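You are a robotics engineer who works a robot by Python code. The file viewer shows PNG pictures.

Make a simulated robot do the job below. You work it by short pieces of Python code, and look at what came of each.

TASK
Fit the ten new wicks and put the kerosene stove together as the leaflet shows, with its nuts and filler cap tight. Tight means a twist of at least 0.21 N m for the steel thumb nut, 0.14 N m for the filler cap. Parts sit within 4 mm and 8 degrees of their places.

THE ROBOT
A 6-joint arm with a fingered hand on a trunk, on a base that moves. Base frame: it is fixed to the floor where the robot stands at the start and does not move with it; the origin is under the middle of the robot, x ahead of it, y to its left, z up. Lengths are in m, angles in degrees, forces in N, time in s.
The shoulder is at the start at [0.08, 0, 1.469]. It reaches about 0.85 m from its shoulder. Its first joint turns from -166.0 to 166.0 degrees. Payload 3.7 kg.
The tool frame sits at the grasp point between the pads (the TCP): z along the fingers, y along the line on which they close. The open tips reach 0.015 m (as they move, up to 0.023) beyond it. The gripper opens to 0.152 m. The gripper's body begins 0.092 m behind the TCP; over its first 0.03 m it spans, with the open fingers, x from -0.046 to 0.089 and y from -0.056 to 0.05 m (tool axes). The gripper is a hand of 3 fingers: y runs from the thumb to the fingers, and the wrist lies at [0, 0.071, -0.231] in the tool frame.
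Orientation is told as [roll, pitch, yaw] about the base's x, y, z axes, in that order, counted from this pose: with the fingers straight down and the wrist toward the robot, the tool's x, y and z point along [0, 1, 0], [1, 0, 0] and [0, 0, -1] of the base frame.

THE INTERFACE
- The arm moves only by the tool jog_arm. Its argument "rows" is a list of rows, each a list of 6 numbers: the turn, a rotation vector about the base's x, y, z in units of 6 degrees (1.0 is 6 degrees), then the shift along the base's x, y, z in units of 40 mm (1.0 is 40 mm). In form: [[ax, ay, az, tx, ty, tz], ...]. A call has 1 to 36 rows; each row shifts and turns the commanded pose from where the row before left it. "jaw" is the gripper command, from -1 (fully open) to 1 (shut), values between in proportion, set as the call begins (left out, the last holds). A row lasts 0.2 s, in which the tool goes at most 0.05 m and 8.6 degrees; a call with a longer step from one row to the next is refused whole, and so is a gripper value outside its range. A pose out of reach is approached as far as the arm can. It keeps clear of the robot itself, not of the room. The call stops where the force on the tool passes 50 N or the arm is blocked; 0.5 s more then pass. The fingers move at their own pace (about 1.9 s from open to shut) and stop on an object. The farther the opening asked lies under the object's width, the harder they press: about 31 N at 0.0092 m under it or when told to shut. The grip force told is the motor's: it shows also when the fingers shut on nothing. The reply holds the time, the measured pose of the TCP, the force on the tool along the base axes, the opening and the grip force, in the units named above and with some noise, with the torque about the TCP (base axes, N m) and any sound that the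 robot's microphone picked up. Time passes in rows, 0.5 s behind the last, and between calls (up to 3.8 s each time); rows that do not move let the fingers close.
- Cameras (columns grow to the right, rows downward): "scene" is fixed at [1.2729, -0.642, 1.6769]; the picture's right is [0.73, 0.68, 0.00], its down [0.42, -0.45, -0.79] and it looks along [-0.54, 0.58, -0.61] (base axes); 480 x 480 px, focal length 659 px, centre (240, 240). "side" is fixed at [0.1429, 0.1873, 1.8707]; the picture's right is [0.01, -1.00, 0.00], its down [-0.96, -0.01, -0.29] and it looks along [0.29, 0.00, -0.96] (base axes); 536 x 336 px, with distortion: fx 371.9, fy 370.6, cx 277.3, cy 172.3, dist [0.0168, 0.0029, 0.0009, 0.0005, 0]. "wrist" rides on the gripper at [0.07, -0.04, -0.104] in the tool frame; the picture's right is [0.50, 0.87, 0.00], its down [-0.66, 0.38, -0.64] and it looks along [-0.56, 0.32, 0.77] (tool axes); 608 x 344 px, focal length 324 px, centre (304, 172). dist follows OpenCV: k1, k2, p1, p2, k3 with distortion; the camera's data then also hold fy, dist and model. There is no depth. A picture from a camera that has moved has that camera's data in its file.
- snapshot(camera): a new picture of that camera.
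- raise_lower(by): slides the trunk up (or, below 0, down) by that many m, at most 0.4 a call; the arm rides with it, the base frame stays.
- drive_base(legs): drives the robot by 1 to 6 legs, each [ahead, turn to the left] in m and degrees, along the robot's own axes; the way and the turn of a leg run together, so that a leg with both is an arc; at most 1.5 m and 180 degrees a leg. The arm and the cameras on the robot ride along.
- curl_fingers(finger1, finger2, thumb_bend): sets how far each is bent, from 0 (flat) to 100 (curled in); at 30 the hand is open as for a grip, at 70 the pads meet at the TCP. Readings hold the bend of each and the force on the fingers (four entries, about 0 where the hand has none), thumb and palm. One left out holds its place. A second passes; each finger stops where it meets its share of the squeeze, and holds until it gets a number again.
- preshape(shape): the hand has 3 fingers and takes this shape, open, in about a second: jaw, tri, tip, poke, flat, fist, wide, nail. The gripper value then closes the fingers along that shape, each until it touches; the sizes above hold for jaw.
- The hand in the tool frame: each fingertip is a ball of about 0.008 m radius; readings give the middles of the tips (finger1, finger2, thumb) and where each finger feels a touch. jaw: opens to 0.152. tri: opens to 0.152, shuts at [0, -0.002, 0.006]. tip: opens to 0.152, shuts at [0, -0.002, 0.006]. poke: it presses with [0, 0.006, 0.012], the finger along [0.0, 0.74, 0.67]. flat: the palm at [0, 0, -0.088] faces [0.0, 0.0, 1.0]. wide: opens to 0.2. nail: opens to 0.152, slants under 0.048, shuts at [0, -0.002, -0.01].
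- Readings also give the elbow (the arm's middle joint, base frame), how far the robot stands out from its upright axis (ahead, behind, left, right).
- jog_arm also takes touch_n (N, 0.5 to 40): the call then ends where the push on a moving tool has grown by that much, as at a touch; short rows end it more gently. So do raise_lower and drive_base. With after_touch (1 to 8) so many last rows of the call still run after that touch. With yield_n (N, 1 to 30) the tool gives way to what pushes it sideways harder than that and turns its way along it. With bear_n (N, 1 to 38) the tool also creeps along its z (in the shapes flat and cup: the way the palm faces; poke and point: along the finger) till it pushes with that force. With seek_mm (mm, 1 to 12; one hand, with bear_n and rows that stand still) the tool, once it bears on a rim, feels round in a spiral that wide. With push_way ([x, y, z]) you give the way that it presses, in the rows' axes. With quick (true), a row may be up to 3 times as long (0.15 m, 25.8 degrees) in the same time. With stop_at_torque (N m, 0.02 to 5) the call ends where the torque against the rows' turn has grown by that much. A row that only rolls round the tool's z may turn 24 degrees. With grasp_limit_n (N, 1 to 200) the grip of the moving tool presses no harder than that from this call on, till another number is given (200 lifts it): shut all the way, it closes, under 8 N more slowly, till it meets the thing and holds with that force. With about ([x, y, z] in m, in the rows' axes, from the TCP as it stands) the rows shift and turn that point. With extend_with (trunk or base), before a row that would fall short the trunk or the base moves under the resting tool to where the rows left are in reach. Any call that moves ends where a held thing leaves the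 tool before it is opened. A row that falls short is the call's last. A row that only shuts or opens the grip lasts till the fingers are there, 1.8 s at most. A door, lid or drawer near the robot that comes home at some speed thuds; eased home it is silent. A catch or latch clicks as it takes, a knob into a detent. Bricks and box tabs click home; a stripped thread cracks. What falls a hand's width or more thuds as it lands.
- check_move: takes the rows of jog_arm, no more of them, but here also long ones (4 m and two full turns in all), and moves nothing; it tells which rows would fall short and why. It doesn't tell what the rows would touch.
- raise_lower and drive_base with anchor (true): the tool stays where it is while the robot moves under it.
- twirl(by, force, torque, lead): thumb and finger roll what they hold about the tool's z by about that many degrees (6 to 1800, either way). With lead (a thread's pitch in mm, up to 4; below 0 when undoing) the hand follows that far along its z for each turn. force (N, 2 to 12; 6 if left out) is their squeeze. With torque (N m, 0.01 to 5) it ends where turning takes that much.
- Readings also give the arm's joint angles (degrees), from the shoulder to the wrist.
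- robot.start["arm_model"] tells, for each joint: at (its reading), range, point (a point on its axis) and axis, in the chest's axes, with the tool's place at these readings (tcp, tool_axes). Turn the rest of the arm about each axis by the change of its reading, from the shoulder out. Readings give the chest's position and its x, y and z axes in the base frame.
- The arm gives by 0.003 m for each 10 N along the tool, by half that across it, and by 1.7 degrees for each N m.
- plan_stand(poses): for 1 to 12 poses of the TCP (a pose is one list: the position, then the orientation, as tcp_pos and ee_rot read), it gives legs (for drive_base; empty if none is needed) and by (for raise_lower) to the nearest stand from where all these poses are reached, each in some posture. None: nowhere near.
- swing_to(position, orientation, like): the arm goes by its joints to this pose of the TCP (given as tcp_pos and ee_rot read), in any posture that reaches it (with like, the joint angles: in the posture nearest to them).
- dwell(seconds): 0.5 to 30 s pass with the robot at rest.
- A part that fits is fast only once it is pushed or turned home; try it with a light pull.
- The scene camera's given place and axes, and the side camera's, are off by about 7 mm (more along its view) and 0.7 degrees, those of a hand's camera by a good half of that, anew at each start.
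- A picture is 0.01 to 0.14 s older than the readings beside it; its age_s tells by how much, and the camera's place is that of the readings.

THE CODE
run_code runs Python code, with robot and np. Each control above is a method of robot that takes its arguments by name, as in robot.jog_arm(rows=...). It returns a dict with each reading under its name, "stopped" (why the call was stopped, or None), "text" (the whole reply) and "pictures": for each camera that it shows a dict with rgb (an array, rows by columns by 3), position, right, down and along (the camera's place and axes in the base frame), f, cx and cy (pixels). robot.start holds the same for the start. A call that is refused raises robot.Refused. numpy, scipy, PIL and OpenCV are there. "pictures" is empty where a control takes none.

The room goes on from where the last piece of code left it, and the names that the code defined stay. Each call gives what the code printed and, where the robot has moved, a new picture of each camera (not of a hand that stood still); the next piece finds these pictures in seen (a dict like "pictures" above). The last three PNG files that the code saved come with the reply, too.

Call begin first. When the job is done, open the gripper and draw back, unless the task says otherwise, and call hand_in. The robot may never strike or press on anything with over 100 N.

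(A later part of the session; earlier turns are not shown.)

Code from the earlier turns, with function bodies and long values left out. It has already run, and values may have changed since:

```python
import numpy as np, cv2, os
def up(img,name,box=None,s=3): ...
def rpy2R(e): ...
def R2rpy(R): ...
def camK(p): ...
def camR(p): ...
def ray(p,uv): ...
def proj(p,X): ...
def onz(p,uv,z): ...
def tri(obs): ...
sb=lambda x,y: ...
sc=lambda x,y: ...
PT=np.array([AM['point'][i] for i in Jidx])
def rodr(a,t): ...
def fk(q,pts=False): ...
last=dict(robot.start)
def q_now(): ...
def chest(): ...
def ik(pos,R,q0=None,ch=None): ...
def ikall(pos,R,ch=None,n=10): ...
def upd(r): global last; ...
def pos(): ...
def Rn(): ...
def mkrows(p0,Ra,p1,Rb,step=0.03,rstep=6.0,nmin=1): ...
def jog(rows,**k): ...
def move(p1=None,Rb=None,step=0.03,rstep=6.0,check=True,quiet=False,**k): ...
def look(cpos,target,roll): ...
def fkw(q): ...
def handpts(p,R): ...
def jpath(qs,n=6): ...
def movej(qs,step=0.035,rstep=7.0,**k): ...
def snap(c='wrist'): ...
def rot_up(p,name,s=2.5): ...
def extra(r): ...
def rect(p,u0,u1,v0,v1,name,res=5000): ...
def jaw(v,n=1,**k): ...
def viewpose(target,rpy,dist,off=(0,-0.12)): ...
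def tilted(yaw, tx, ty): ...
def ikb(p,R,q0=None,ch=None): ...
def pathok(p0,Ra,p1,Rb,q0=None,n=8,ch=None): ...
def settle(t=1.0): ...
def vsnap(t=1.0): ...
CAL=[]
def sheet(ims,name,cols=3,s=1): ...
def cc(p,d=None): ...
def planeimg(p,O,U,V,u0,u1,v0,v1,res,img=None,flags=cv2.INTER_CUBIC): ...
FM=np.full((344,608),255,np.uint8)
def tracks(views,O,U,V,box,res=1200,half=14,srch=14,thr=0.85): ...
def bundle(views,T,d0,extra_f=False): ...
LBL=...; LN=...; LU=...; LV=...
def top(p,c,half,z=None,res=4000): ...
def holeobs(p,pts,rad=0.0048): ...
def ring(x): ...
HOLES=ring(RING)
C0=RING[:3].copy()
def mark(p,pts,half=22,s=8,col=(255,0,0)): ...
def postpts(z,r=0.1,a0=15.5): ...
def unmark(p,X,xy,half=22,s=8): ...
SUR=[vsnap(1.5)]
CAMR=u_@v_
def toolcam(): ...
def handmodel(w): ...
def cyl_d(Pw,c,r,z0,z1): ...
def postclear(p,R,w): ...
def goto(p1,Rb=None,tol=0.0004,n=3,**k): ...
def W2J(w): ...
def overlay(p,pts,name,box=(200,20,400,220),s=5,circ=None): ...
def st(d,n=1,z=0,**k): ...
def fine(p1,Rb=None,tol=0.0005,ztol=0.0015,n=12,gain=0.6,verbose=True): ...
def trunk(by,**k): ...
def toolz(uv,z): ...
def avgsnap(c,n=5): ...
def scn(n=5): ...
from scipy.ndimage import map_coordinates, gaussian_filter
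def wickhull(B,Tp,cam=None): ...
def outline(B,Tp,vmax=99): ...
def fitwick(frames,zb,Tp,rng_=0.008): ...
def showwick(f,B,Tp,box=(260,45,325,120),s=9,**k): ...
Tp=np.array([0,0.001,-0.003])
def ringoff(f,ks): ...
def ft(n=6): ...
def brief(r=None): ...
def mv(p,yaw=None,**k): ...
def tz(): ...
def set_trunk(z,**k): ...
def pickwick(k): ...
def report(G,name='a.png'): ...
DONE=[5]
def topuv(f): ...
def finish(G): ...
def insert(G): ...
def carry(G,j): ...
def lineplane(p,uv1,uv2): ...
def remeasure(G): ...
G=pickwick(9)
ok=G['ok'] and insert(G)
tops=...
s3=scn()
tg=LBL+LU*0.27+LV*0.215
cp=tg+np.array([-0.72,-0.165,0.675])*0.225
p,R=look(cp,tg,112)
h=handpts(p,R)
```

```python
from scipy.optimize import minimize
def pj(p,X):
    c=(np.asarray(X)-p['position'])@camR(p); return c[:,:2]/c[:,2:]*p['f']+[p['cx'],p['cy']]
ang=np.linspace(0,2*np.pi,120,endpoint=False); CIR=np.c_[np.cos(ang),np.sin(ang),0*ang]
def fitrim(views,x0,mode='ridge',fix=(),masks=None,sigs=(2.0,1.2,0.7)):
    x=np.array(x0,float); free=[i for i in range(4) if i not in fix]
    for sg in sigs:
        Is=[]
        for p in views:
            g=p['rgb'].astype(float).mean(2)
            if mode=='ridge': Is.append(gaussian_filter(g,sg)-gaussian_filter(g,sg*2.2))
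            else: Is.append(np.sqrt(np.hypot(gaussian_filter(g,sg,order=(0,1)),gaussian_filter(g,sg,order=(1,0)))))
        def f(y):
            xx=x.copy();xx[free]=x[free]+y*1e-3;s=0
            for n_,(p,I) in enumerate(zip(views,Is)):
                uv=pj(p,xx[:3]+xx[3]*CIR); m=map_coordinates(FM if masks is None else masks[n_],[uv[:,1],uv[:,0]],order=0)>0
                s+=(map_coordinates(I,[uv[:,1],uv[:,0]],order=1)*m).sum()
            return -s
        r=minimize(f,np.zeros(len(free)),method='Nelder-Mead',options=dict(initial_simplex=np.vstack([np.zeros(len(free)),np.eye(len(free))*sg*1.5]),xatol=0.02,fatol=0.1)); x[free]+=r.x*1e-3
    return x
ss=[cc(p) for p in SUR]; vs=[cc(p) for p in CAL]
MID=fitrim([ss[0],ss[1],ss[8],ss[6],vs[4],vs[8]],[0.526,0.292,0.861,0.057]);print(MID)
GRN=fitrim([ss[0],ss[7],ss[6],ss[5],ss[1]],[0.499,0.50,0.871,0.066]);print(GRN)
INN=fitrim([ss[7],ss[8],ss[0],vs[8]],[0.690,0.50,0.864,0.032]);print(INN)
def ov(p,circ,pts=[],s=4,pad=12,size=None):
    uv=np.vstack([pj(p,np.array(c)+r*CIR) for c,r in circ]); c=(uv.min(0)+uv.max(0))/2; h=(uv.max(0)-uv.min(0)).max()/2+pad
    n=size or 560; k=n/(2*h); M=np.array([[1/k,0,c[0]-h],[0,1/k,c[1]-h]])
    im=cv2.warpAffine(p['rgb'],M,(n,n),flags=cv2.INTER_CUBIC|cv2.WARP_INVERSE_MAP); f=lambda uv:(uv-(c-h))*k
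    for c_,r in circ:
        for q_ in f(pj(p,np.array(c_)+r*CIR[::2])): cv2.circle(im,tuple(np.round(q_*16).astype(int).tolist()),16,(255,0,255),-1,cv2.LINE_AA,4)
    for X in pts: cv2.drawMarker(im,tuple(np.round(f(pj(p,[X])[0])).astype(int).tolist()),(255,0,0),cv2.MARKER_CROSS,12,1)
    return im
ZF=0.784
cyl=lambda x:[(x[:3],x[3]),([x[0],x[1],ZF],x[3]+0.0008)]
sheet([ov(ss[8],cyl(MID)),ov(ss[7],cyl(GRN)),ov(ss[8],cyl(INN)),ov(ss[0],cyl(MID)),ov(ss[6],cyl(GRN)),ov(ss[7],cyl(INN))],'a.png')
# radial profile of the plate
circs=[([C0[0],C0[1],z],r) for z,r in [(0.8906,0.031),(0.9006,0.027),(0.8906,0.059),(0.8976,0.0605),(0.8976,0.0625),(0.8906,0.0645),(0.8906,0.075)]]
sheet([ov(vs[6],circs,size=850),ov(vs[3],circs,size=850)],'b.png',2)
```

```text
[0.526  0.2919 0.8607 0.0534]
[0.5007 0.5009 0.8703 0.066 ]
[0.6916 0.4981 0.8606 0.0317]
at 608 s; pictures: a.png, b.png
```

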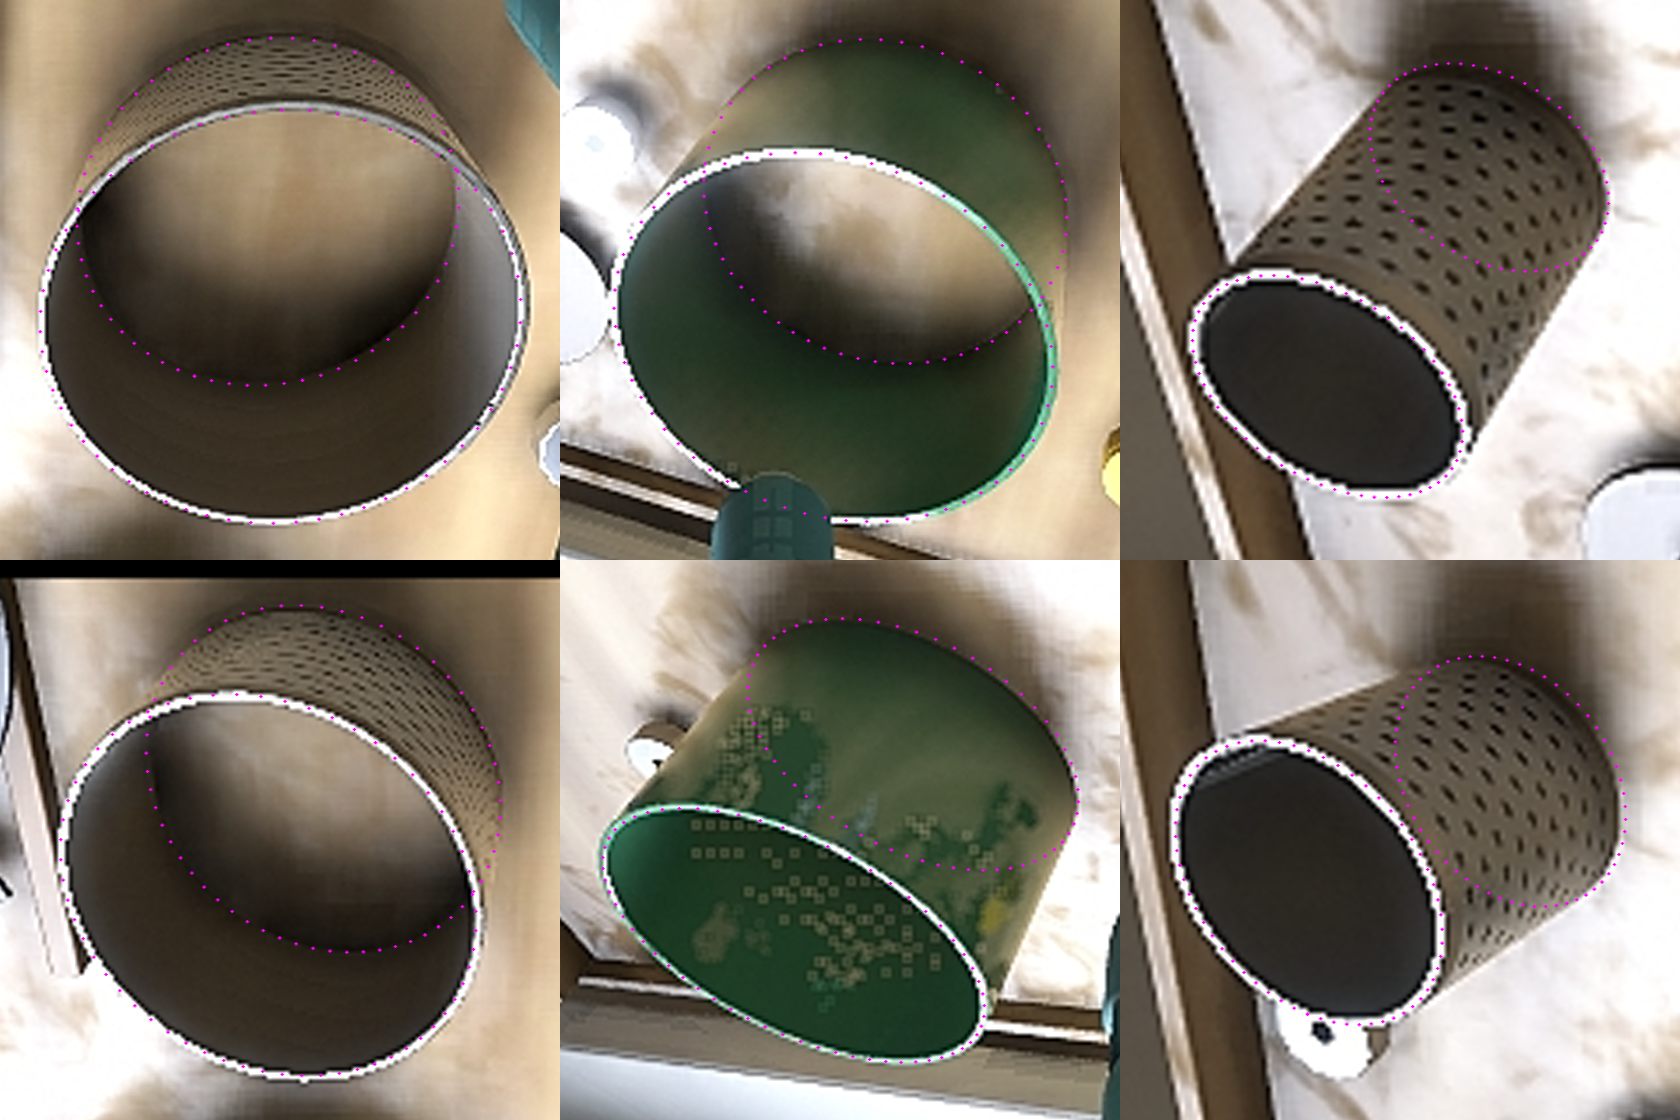

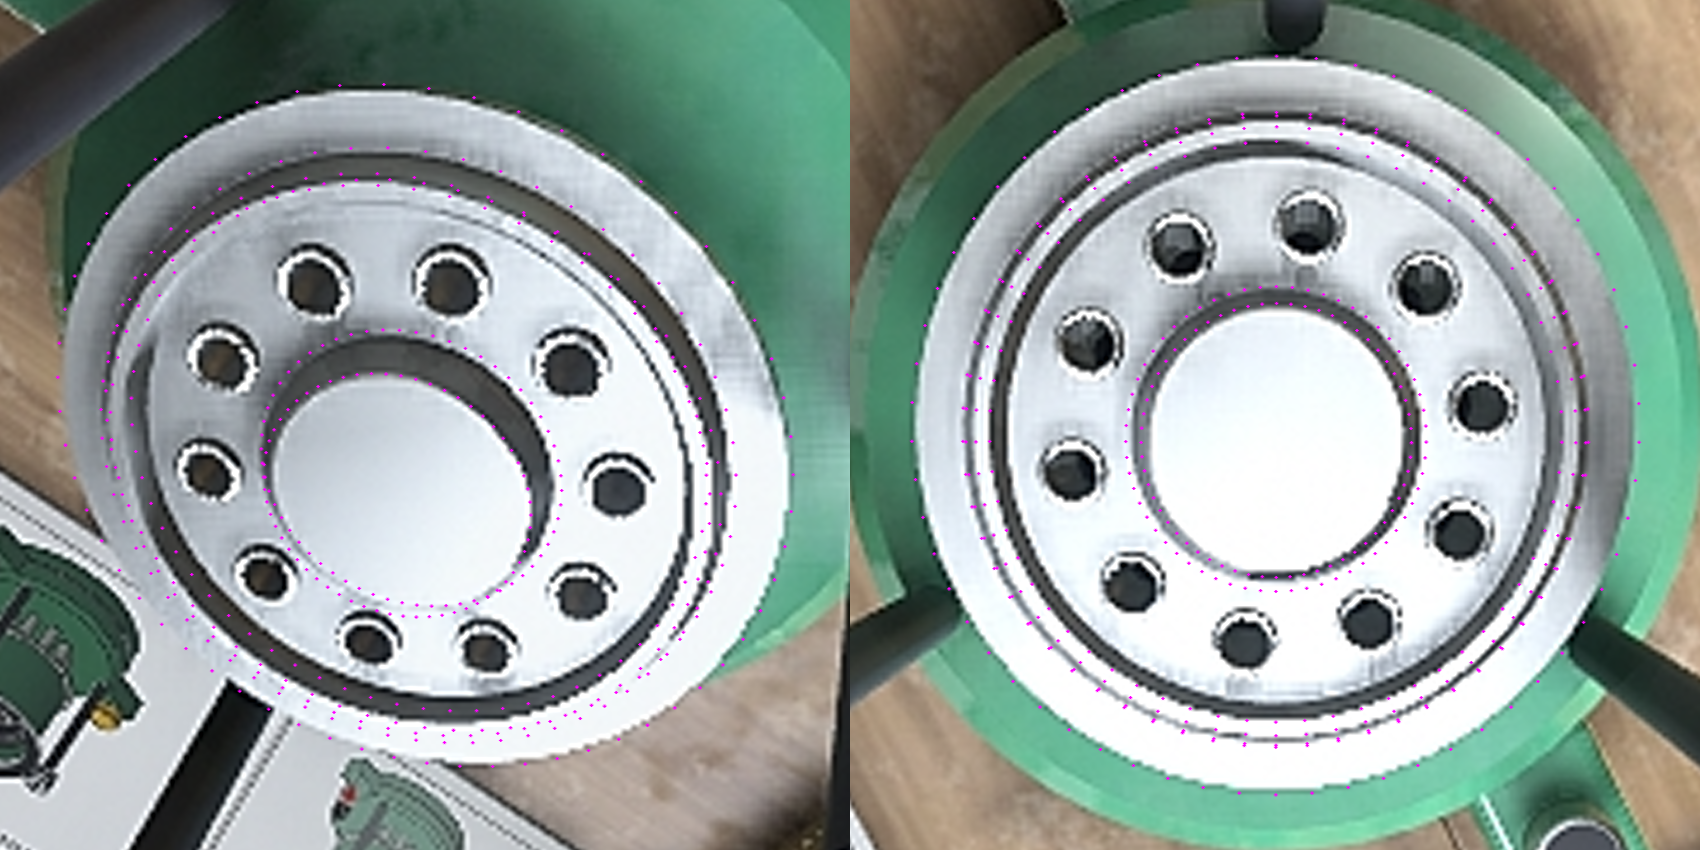

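```python
NN=np.array([0.970,0.244,0]);TT_=np.array([-0.244,0.970,0])
jaw(0.5,1); set_trunk(1.45); mv([0.46,0.0,1.10],145)
def base():
    cp,cR=chest(); print('base',last['robot x, y, heading'],'chest',cp,'n,t',round(cp@NN,4),round(cp@TT_,4),'head',round(np.degrees(np.arctan2(cR[1,0],cR[0,0])),2),last['stands out'])
upd(robot.drive_base(legs=[[0,-76]])); brief(); base()
upd(robot.drive_base(legs=[[-0.18,0]])); brief(); base()
```

```text
t 616.9 pos [0.1117, -0.448, 1.1009] rot [-0.2, 0.0, 68.9] F [0.3, 0.1, -0.2] T [0.01, 0.0, -0.01] w 0.0371 g 0.1 q [-7, 19, 126, -27, -110, -155]
base [0.0009, -0.0002, -75.7] chest [ 0.0006 -0.0005  1.4475] n,t 0.0005 -0.0006 head -75.97 [0.525, 0.268, 0.304, 0.304]
t 618.6 pos [0.0698, -0.2778, 1.0987] rot [-0.1, -0.2, 68.8] F [0.6, -0.2, 0.4] T [0.02, 0.01, 0.01] w 0.0371 g 0.0 q [-7, 19, 126, -27, -110, -155]
base [-0.0433, 0.1737, -76.1] chest [-0.0422  0.1685  1.4476] n,t 0.0002 0.1737 head -76.03 [0.528, 0.268, 0.304, 0.304]
at 619 s; pictures: scene, wrist, side
```

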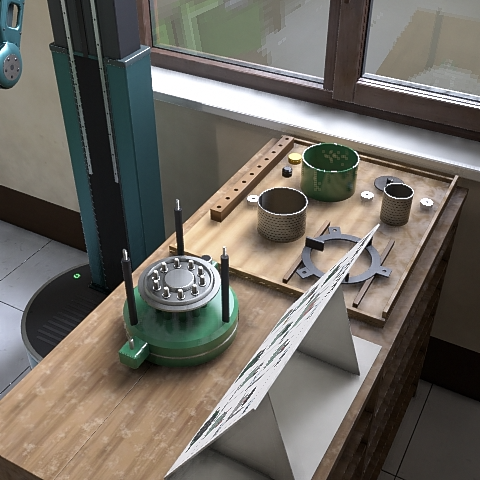

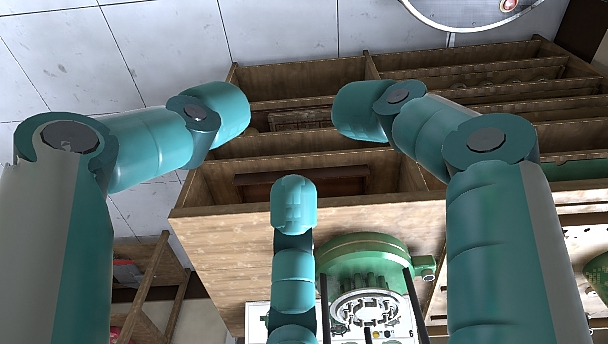

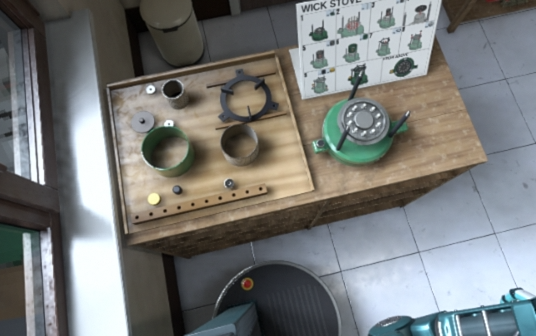

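```python
upd(robot.drive_base(legs=[[0,90]])); brief(); base()
upd(robot.drive_base(legs=[[0.068,0]],touch_n=10)); brief(); base()
upd(robot.preshape(shape='jaw'))
cp,cR=chest()
for nm,p in [('inner',INN[:3]+[0,0,-0.008]),('disc',[0.61,0.60,0.81]),('ring',[0.70,0.285,0.81]),('stove',C0+[0,0,0.07]),('stove hi',C0+[0,0,0.21])]:
    sh=cp+cR@PT[1]; d=np.array(p)-sh; az=np.degrees(np.arctan2(d[1],d[0]))
    print(nm,'d',np.hypot(*d[:2]).round(3),'az',az.round(1))
    for tzz in (1.36,1.28,1.2,1.12):
        q,e=ikb(p,rpy2R([0,0,az+162]),np.array([-30,50,50,-20,-80,-160.]),(np.r_[cp[:2],tzz],cR)); print('   ',tzz,np.round(q),round(e,3),'elbow z',round(tzz+fk(q,True)[2][2],3))
```

```text
t 622.7 pos [0.4045, 0.2867, 1.0999] rot [-0.2, 0.0, 158.9] F [0.4, -0.2, 0.0] T [0.0, 0.02, 0.03] w 0.0371 g 0.0 q [-7, 19, 126, -27, -110, -155]
base [-0.0451, 0.1706, 14.1] chest [-0.0429  0.1745  1.447 ] n,t 0.001 0.1797 head 14.15 [0.524, 0.268, 0.304, 0.304]
t 624.9 pos [0.469, 0.3023, 1.1005] rot [-0.2, 0.0, 158.9] F [0.4, 0.9, -1.6] T [0.01, 0.0, 0.02] w 0.0371 g 0.1 q [-7, 19, 126, -27, -110, -155]
base [0.0178, 0.1879, 14.4] chest [0.0216 0.1892 1.4477] n,t 0.0671 0.1783 head 14.14 [0.524, 0.268, 0.304, 0.304]
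inner d 0.659 az 26.1
    1.36 [ -14.   57.   14.  -25.  -29. -142.] 0.178 elbow z 1.206
    1.28 [ -14.   65.   14.  -20.  -40. -149.] 0.061 elbow z 1.169
    1.2 [ -14.   68.   26.  -15.  -56. -156.] 0.0 elbow z 1.103
    1.12 [ -14.   70.   38.  -14.  -70. -160.] 0.0 elbow z 1.036
disc d 0.643 az 37.5
    1.36 [ -25.   53.   14.  -29.  -24. -138.] 0.205 elbow z 1.184
    1.28 [ -25.   61.   14.  -22.  -36. -147.] 0.063 elbow z 1.145
    1.2 [ -26.   60.   33.  -15.  -56. -156.] 0.0 elbow z 1.06
    1.12 [ -26.   62.   47.  -14.  -71. -160.] 0.0 elbow z 0.99
ring d 0.605 az 7.3
    1.36 [   5.   53.   14.  -27.  -28. -140.] 0.075 elbow z 1.181
    1.28 [   5.   48.   41.  -16.  -52. -154.] 0.0 elbow z 1.078
    1.2 [   5.   48.   58.  -14.  -69. -159.] 0.0 elbow z 0.999
    1.12 [   5.   53.   67.  -13.  -81. -162.] 0.0 elbow z 0.942
stove d 0.554 az -29.6
    1.36 [  41.   38.   78.  -13.  -78. -161.] 0.0 elbow z 1.112
    1.28 [  41.   44.   85.  -13.  -90. -164.] 0.0 elbow z 1.058
    1.2 [  41.   52.   87.  -13. -101. -167.] 0.0 elbow z 1.018
    1.12 [  41.   62.   86.  -14. -109. -169.] 0.0 elbow z 0.991
stove hi d 0.554 az -29.6
    1.36 [  41.   50.   87.  -13.  -98. -166.] 0.0 elbow z 1.166
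    1.28 [  41.   59.   86.  -14. -107. -168.] 0.0 elbow z 1.136
    1.2 [  41.   70.   81.  -14. -113. -170.] 0.0 elbow z 1.119
    1.12 [  41.   83.   71.  -15. -115. -170.] 0.011 elbow z 1.114
at 626 s; pictures: scene, wrist, side
```

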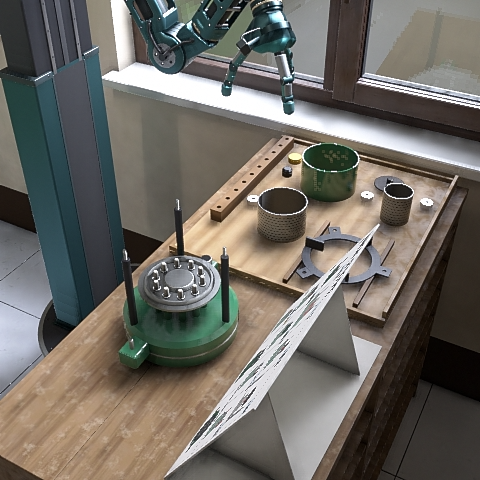

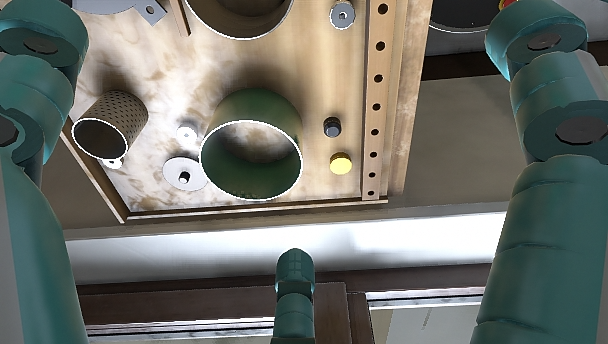

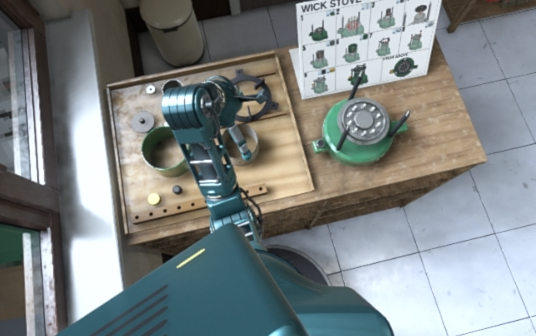

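```python
mv([0.58,0.38,1.10],175); trunk(1.29-tz(),touch_n=8) if False else None
trunk(-0.10); upd(robot.raise_lower(by=-0.08,anchor=True)); brief(); base()
plan=[];q=q_now()
for tg,yaw,tx,ty,d in [((0.65,0.55,0.81),170,10,20,0.29),((0.66,0.56,0.81),190,25,15,0.27),((0.61,0.57,0.81),195,15,0,0.26),((0.66,0.55,0.81),150,15,25,0.29),((0.70,0.30,0.80),160,25,15,0.29),((0.70,0.28,0.80),140,5,20,0.30)]:
    p,R=viewpose(tg,tilted(yaw,tx,ty),d); h=handpts(p,R)
    q,e=ikb(p,R,q)
    print(yaw,tx,ty,round(d,3),np.round(p,3),np.round(q),round(e,3),'minz',h[:,2].min().round(3),'max t',(h@TT_).max().round(3),'min t',(h@TT_).min().round(3),'along',np.round(R@CAMR[:,2],2))
    plan.append((p,R,e))
```

```text
t 631.1 pos [0.5812, 0.3803, 1.0001] rot [0.1, 0.0, 175.1] F [-0.1, 0.2, 0.0] T [0.01, -0.01, 0.03] w 0.151 g 0.1 q [-9, 43, 99, -18, -106, -163]
base [0.0177, 0.1878, 14.4] chest [0.0234 0.1892 1.269 ] n,t 0.0689 0.1778 head 14.14 [0.679, 0.268, 0.304, 0.304]
170 10 20 0.29 [0.624 0.483 0.952] [ -24.   38.   86.  -41.  -75. -141.] 0.0 minz 0.929 max t 0.397 min t 0.244 along [ 0.07  0.57 -0.82]
190 25 15 0.27 [0.643 0.531 0.945] [ -28.   42.   73.  -40.  -62. -156.] 0.0 minz 0.904 max t 0.425 min t 0.285 along [-0.02  0.33 -0.94]
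195 15 0 0.26 [0.632 0.549 0.936] [ -27.   54.   54.  -30.  -69. -159.] 0.0 minz 0.908 max t 0.446 min t 0.305 along [-0.3   0.3  -0.91]
150 15 25 0.29 [0.602 0.507 0.952] [ -33.   44.   69.  -65.  -85. -118.] 0.0 minz 0.924 max t 0.462 min t 0.295 along [ 0.32  0.44 -0.84]
160 25 15 0.29 [0.667 0.28  0.955] [  -7.   35.   89.  -45.  -74. -156.] 0.0 minz 0.914 max t 0.237 min t 0.065 along [ 0.15  0.3  -0.94]
140 5 20 0.3 [0.638 0.219 0.945] [   2.   30.  101.  -39.  -83. -140.] 0.0 minz 0.918 max t 0.16 min t -0.01 along [ 0.36  0.52 -0.77]
at 631 s; pictures: scene, wrist, side
```

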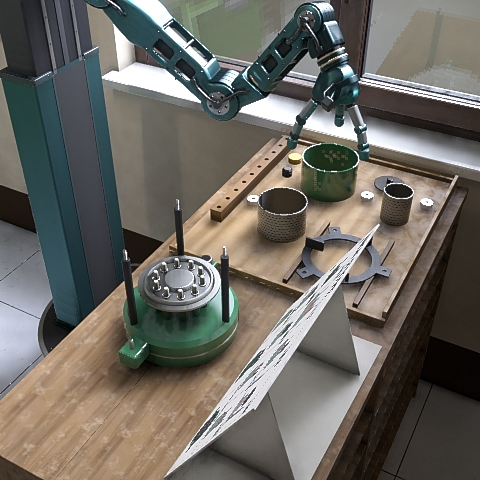

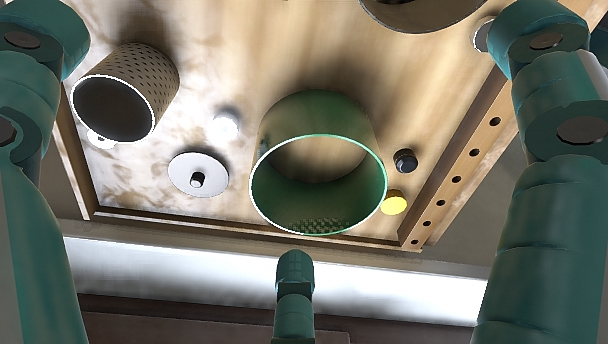

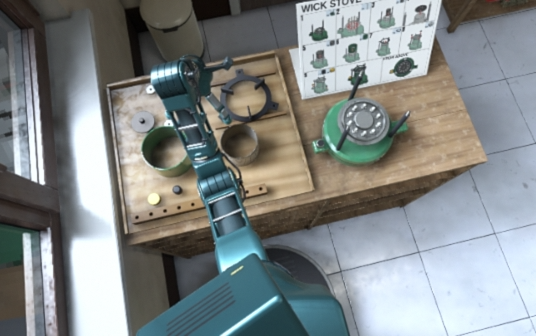

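```python
SU2=[vsnap(1.0)]
for p,R,e in plan:
    try: mv(p+[0,0,0.004],R); SU2.append(vsnap(1.2))
    except RuntimeError as ex: print(ex)
sheet([c['rgb'] for c in SU2],'a.png')
s2v=[cc(p) for p in SU2]
print(fitrim(s2v[:5],INN),INN); print(fitrim([s2v[0],s2v[1],s2v[4]],GRN),GRN)
```

```text
[0.6931 0.4985 0.8573 0.0322] [0.6916 0.4981 0.8606 0.0317]
[0.5034 0.4982 0.8735 0.0649] [0.5007 0.5009 0.8703 0.066 ]
at 648 s; pictures: scene, wrist, side, a.png
```

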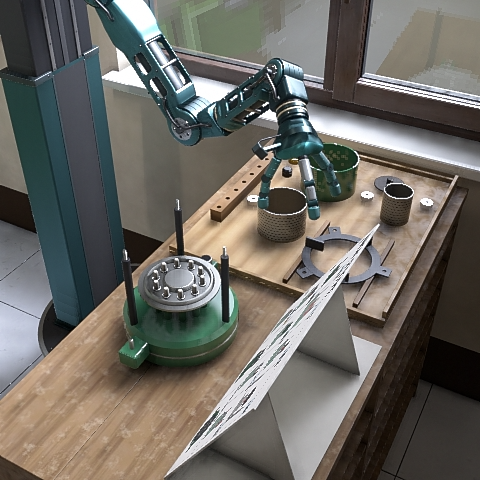

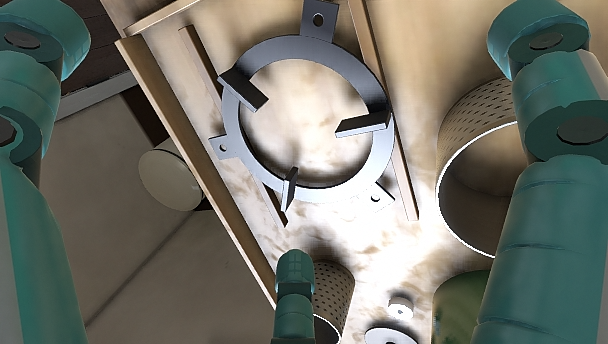

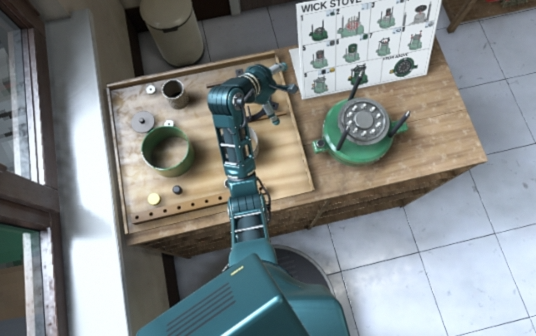

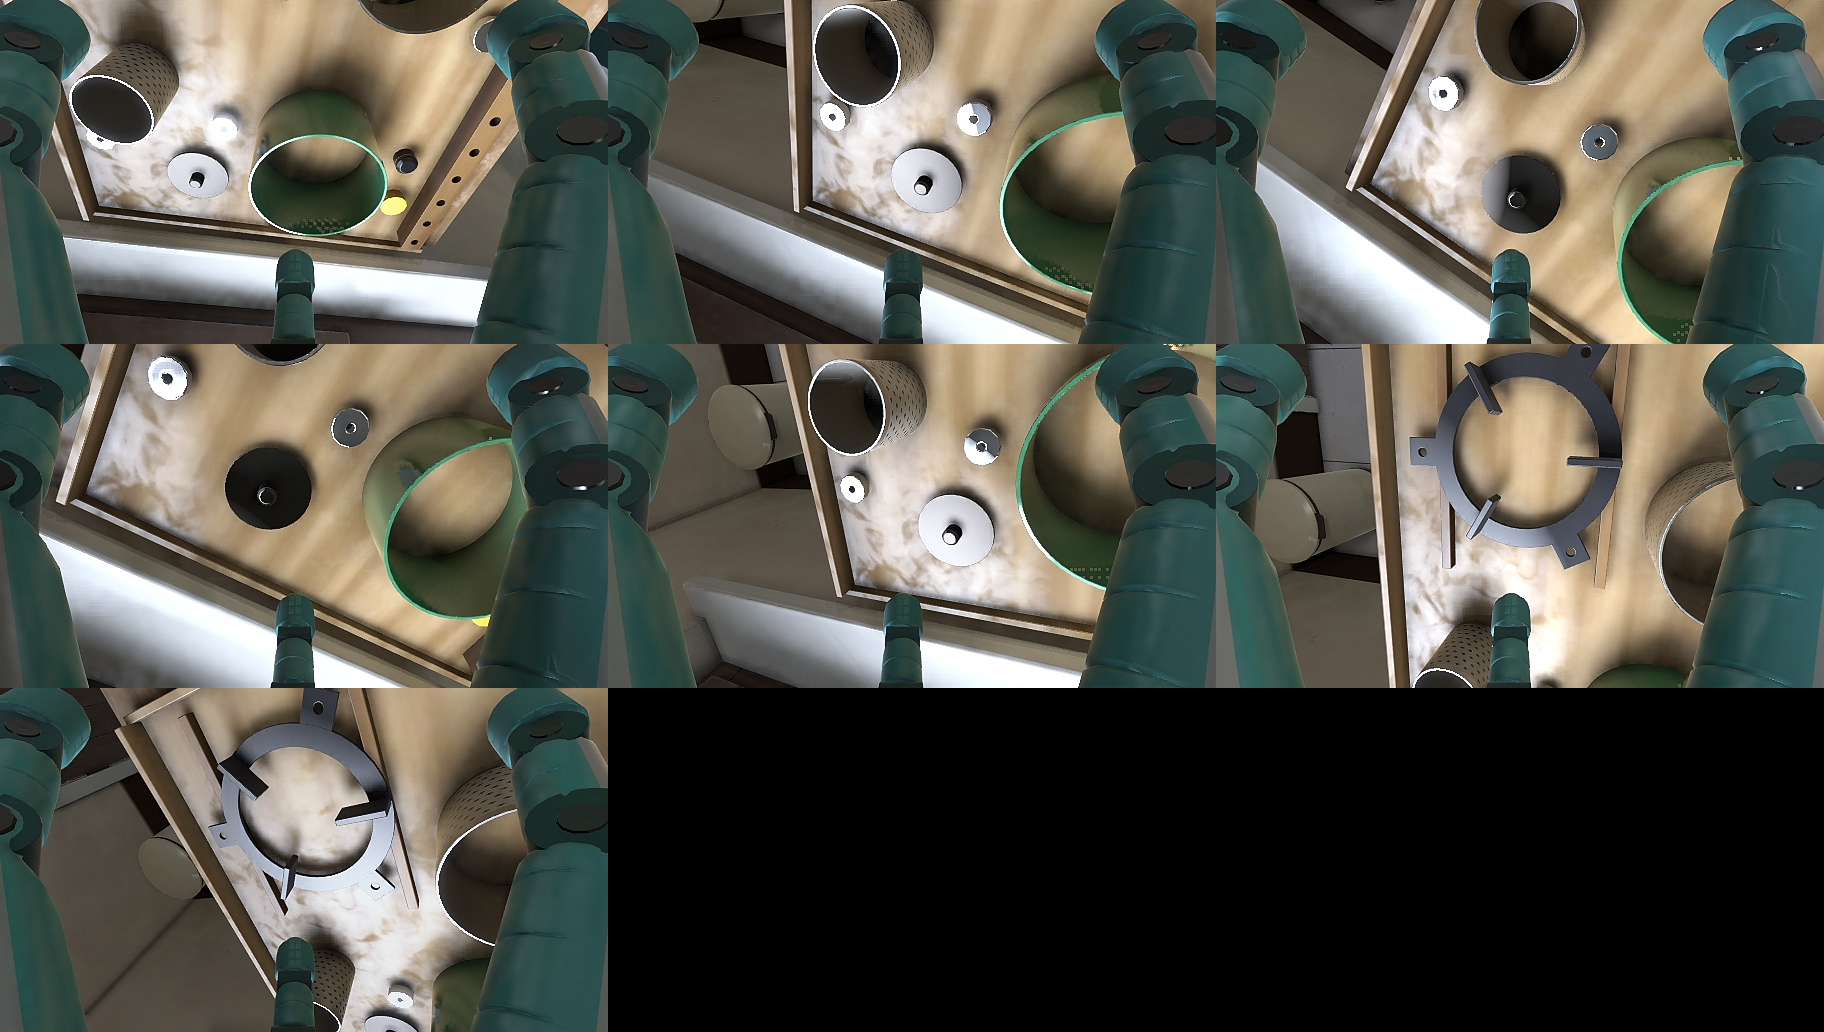

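```python
print(fitrim(s2v[:3]+[s2v[4]],INN,fix=(2,3))-INN,fitrim([s2v[0],s2v[1],s2v[4]],GRN,fix=(2,3))-GRN)
o=lambda i,x,y:(s2v[i],(x%608,y%344))
DK,e=tri([o(0,196,183),o(1,921,189),o(2,1516,201),o(3,267,495),o(4,950,538)]);print('disc knob top',DK,e)
N1,e=tri([o(1,832,117),o(2,1443,94),o(3,167,379),o(4,852,489)]);print('nut1',N1,e)
N2,e=tri([o(1,973,119),o(2,1599,142),o(3,350,428),o(4,981,446)]);print('nut2',N2,e)
DS=fitrim(s2v[:5],[DK[0],DK[1],0.792,0.033],'edge');print('disc',DS)
N1f=fitrim(s2v[1:5],np.r_[N1,0.013],'edge',sigs=(1,0.7));N2f=fitrim(s2v[1:5],np.r_[N2,0.013],'edge',sigs=(1,0.7));print(N1f,N2f)
sheet([ov(s2v[i],[(DS[:3],DS[3])],[DK],size=400) for i in (0,1,3,4)]+[ov(s2v[i],[(N1f[:3],N1f[3])],size=400,pad=8) for i in (1,2,3,4)]+[ov(s2v[i],[(N2f[:3],N2f[3])],size=400,pad=8) for i in (1,2,3,4)],'a.png',4)
up(SU2[5]['rgb'],'b.png',(170,0,440,260),4); up(SU2[6]['rgb'],'c.png',(170,0,440,260),4)
```

```text
[-0.0002 -0.0003  0.      0.    ] [ 0.001  -0.0003  0.      0.    ]
disc knob top [0.6116 0.6029 0.8065] [0.001, 0.0002, 0.0006, 0.0002, 0.0008]
nut1 [0.7243 0.5896 0.7954] [0.0006, 0.0008, 0.0011, 0.0004]
nut2 [0.6024 0.5175 0.7983] [0.0007, 0.0006, 0.0008, 0.0004]
disc [0.6117 0.6029 0.7934 0.0372]
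[0.7246 0.5895 0.7953 0.0143] [0.6022 0.5176 0.799  0.0144]
at 648 s; pictures: a.png, b.png, c.png
```

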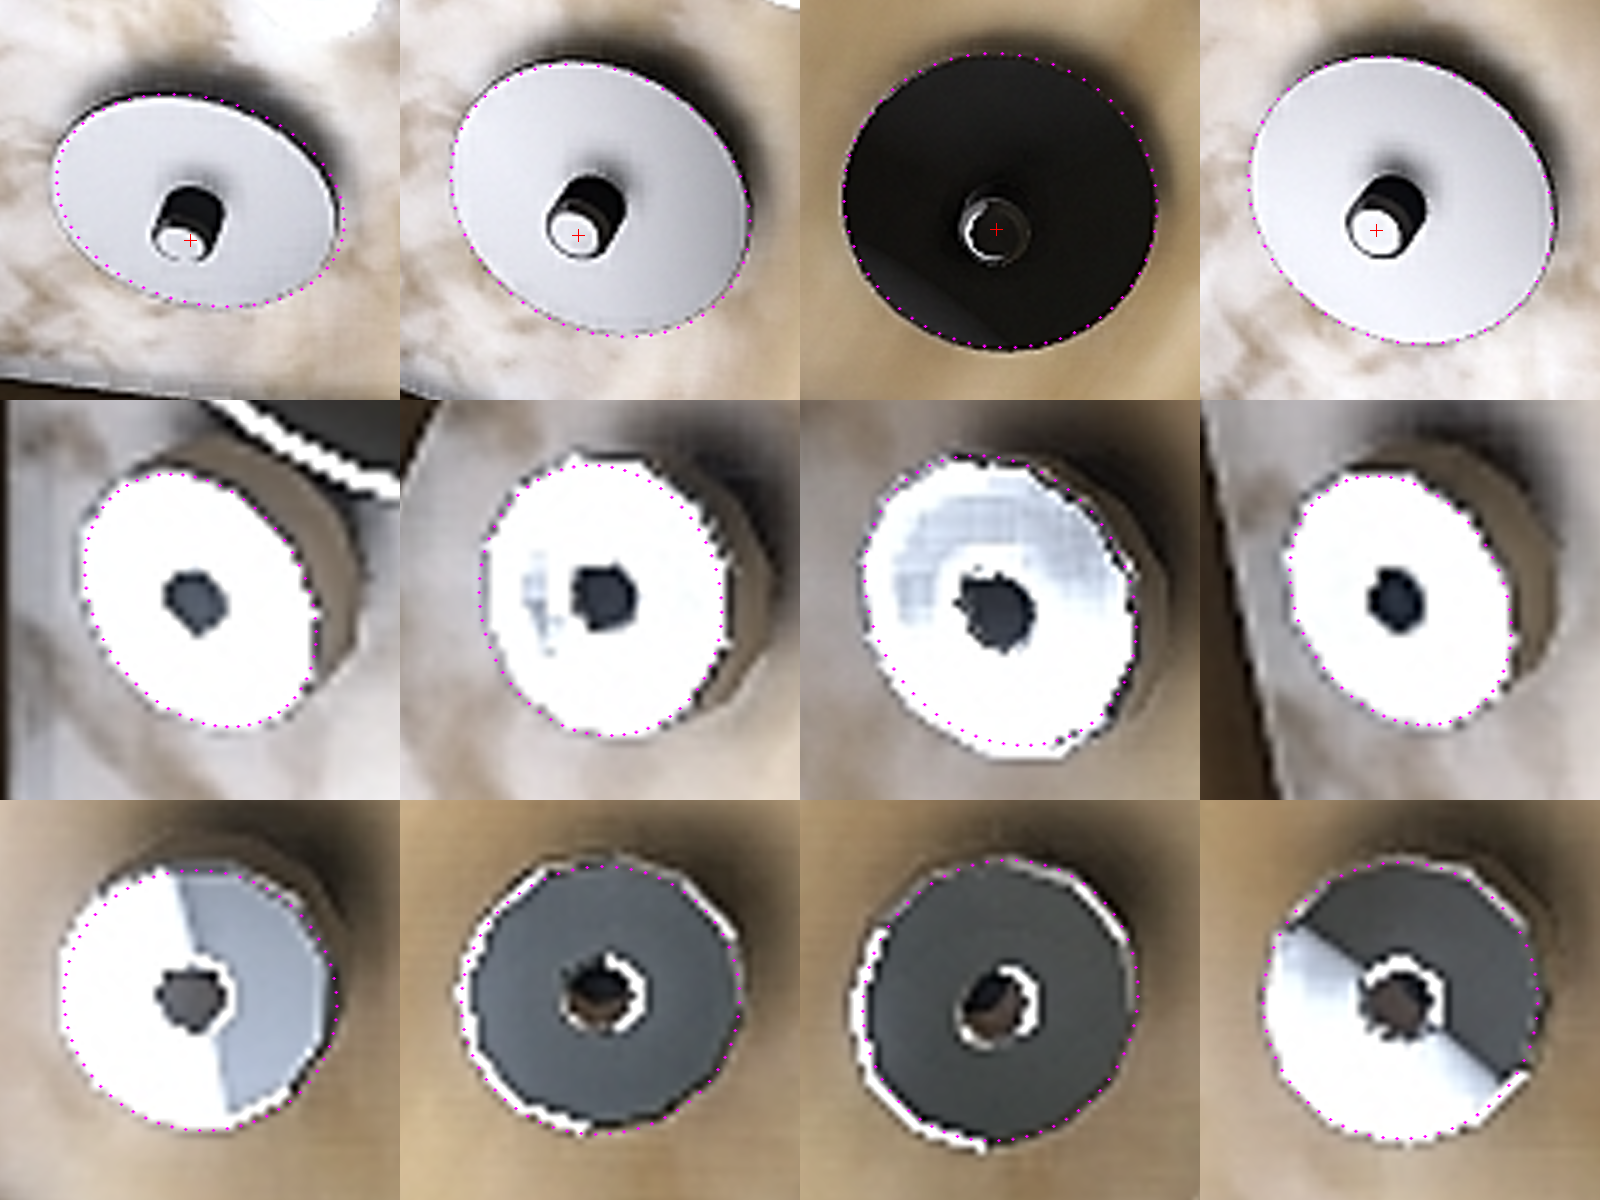

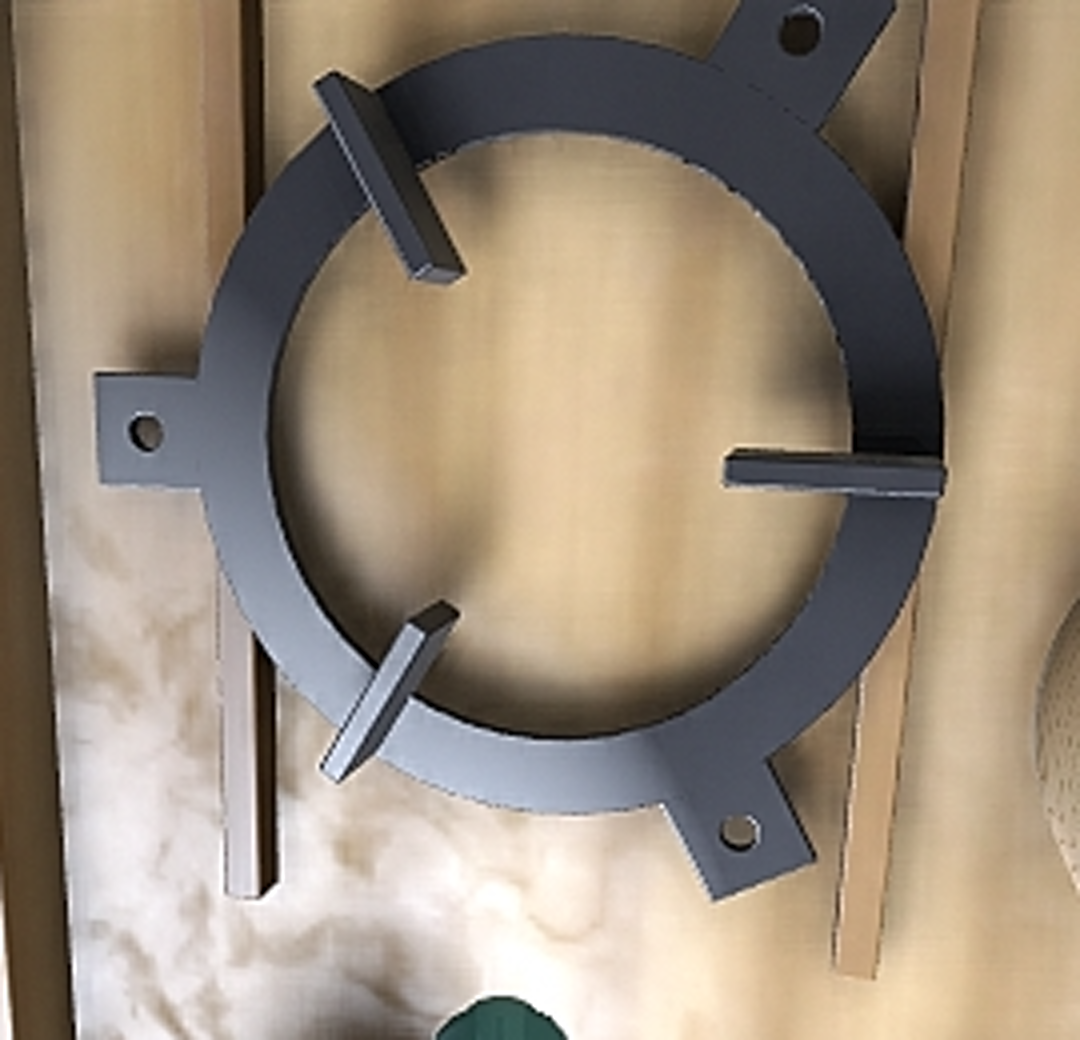

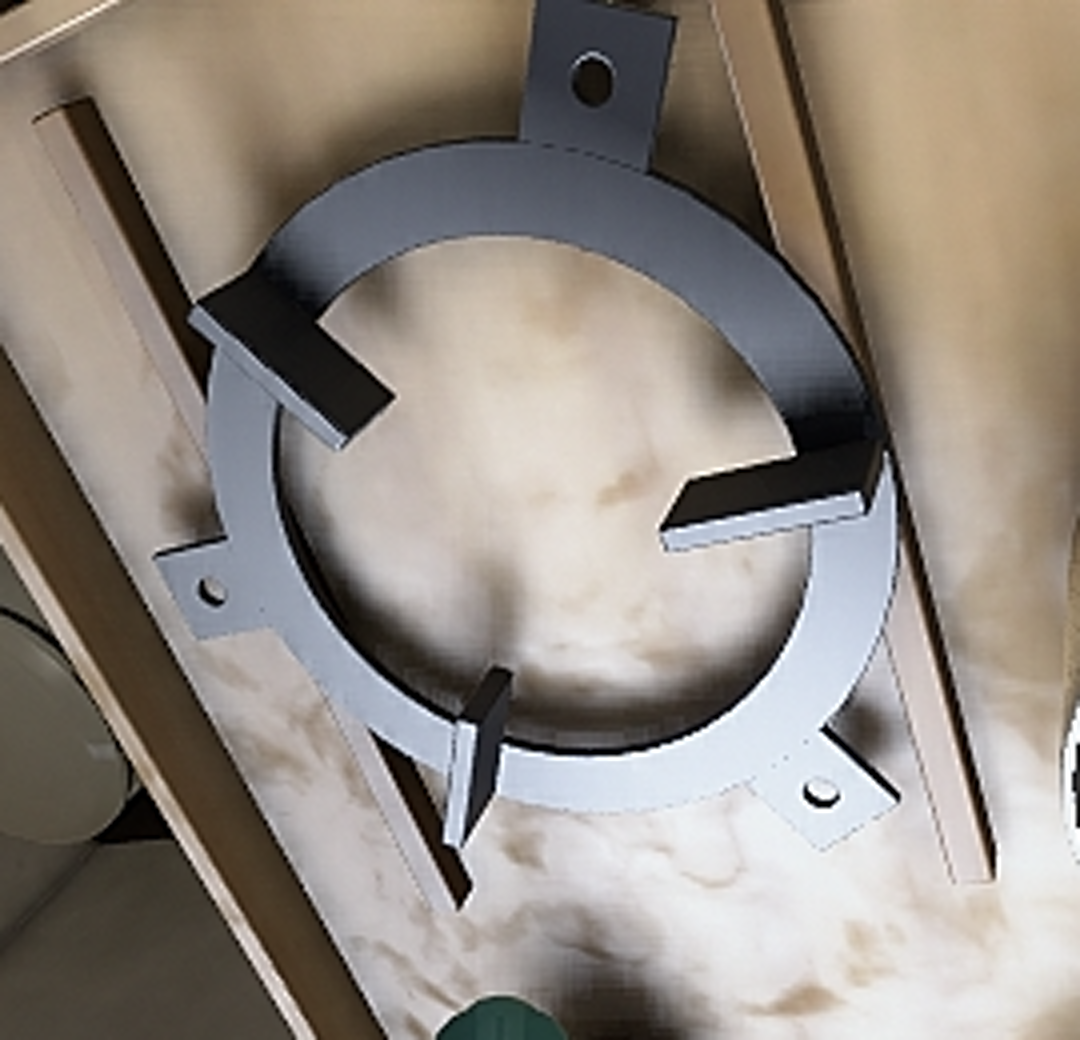

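```python
mv([0.64,0.36,0.98],170)
jaw(W2J(0.095),1)
mv([INN[0]-0.01,INN[1]-0.005,0.975],186); 
trunk(1.225-tz(),touch_n=5); brief()
Rg=rpy2R([0,0,187])
mv([INN[0],INN[1],0.89],Rg); fine([INN[0],INN[1],0.89],Rg,tol=0.0008,ztol=0.003); f=vsnap(0.8); brief(); base()
x=fitrim([cc(f)],INN,fix=(2,3),masks=[np.full((344,608),255,np.uint8)],sigs=(2,1));print(x-INN)
overlay(cc(f),[],'a.png',box=(150,0,450,260),s=4,circ=cyl(INN));
```

```text
t 656.9 pos [0.6804, 0.4914, 0.93] rot [0.0, -0.2, -174.1] F [0.4, -0.8, 0.4] T [0.03, 0.01, -0.01] w 0.0932 g 0.0 q [-14, 64, 46, -15, -73, -158]
  fine err [0.1 0.6 0.7] it 4
t 660.9 pos [0.6916, 0.4983, 0.8906] rot [-0.3, 0.0, -172.9] F [0.05, 0.15, -0.28] T [0.03, -0.02, 0.01] w 0.0932 g 0.2 q [-14, 67, 31, -15, -60, -156]
base [0.0177, 0.1878, 14.4] chest [0.0231 0.1899 1.2234] n,t 0.0687 0.1786 head 14.14 [0.81, 0.268, 0.304, 0.304]
[ 0.0056 -0.0008  0.      0.    ]
at 661 s; pictures: scene, wrist, side, a.png
```

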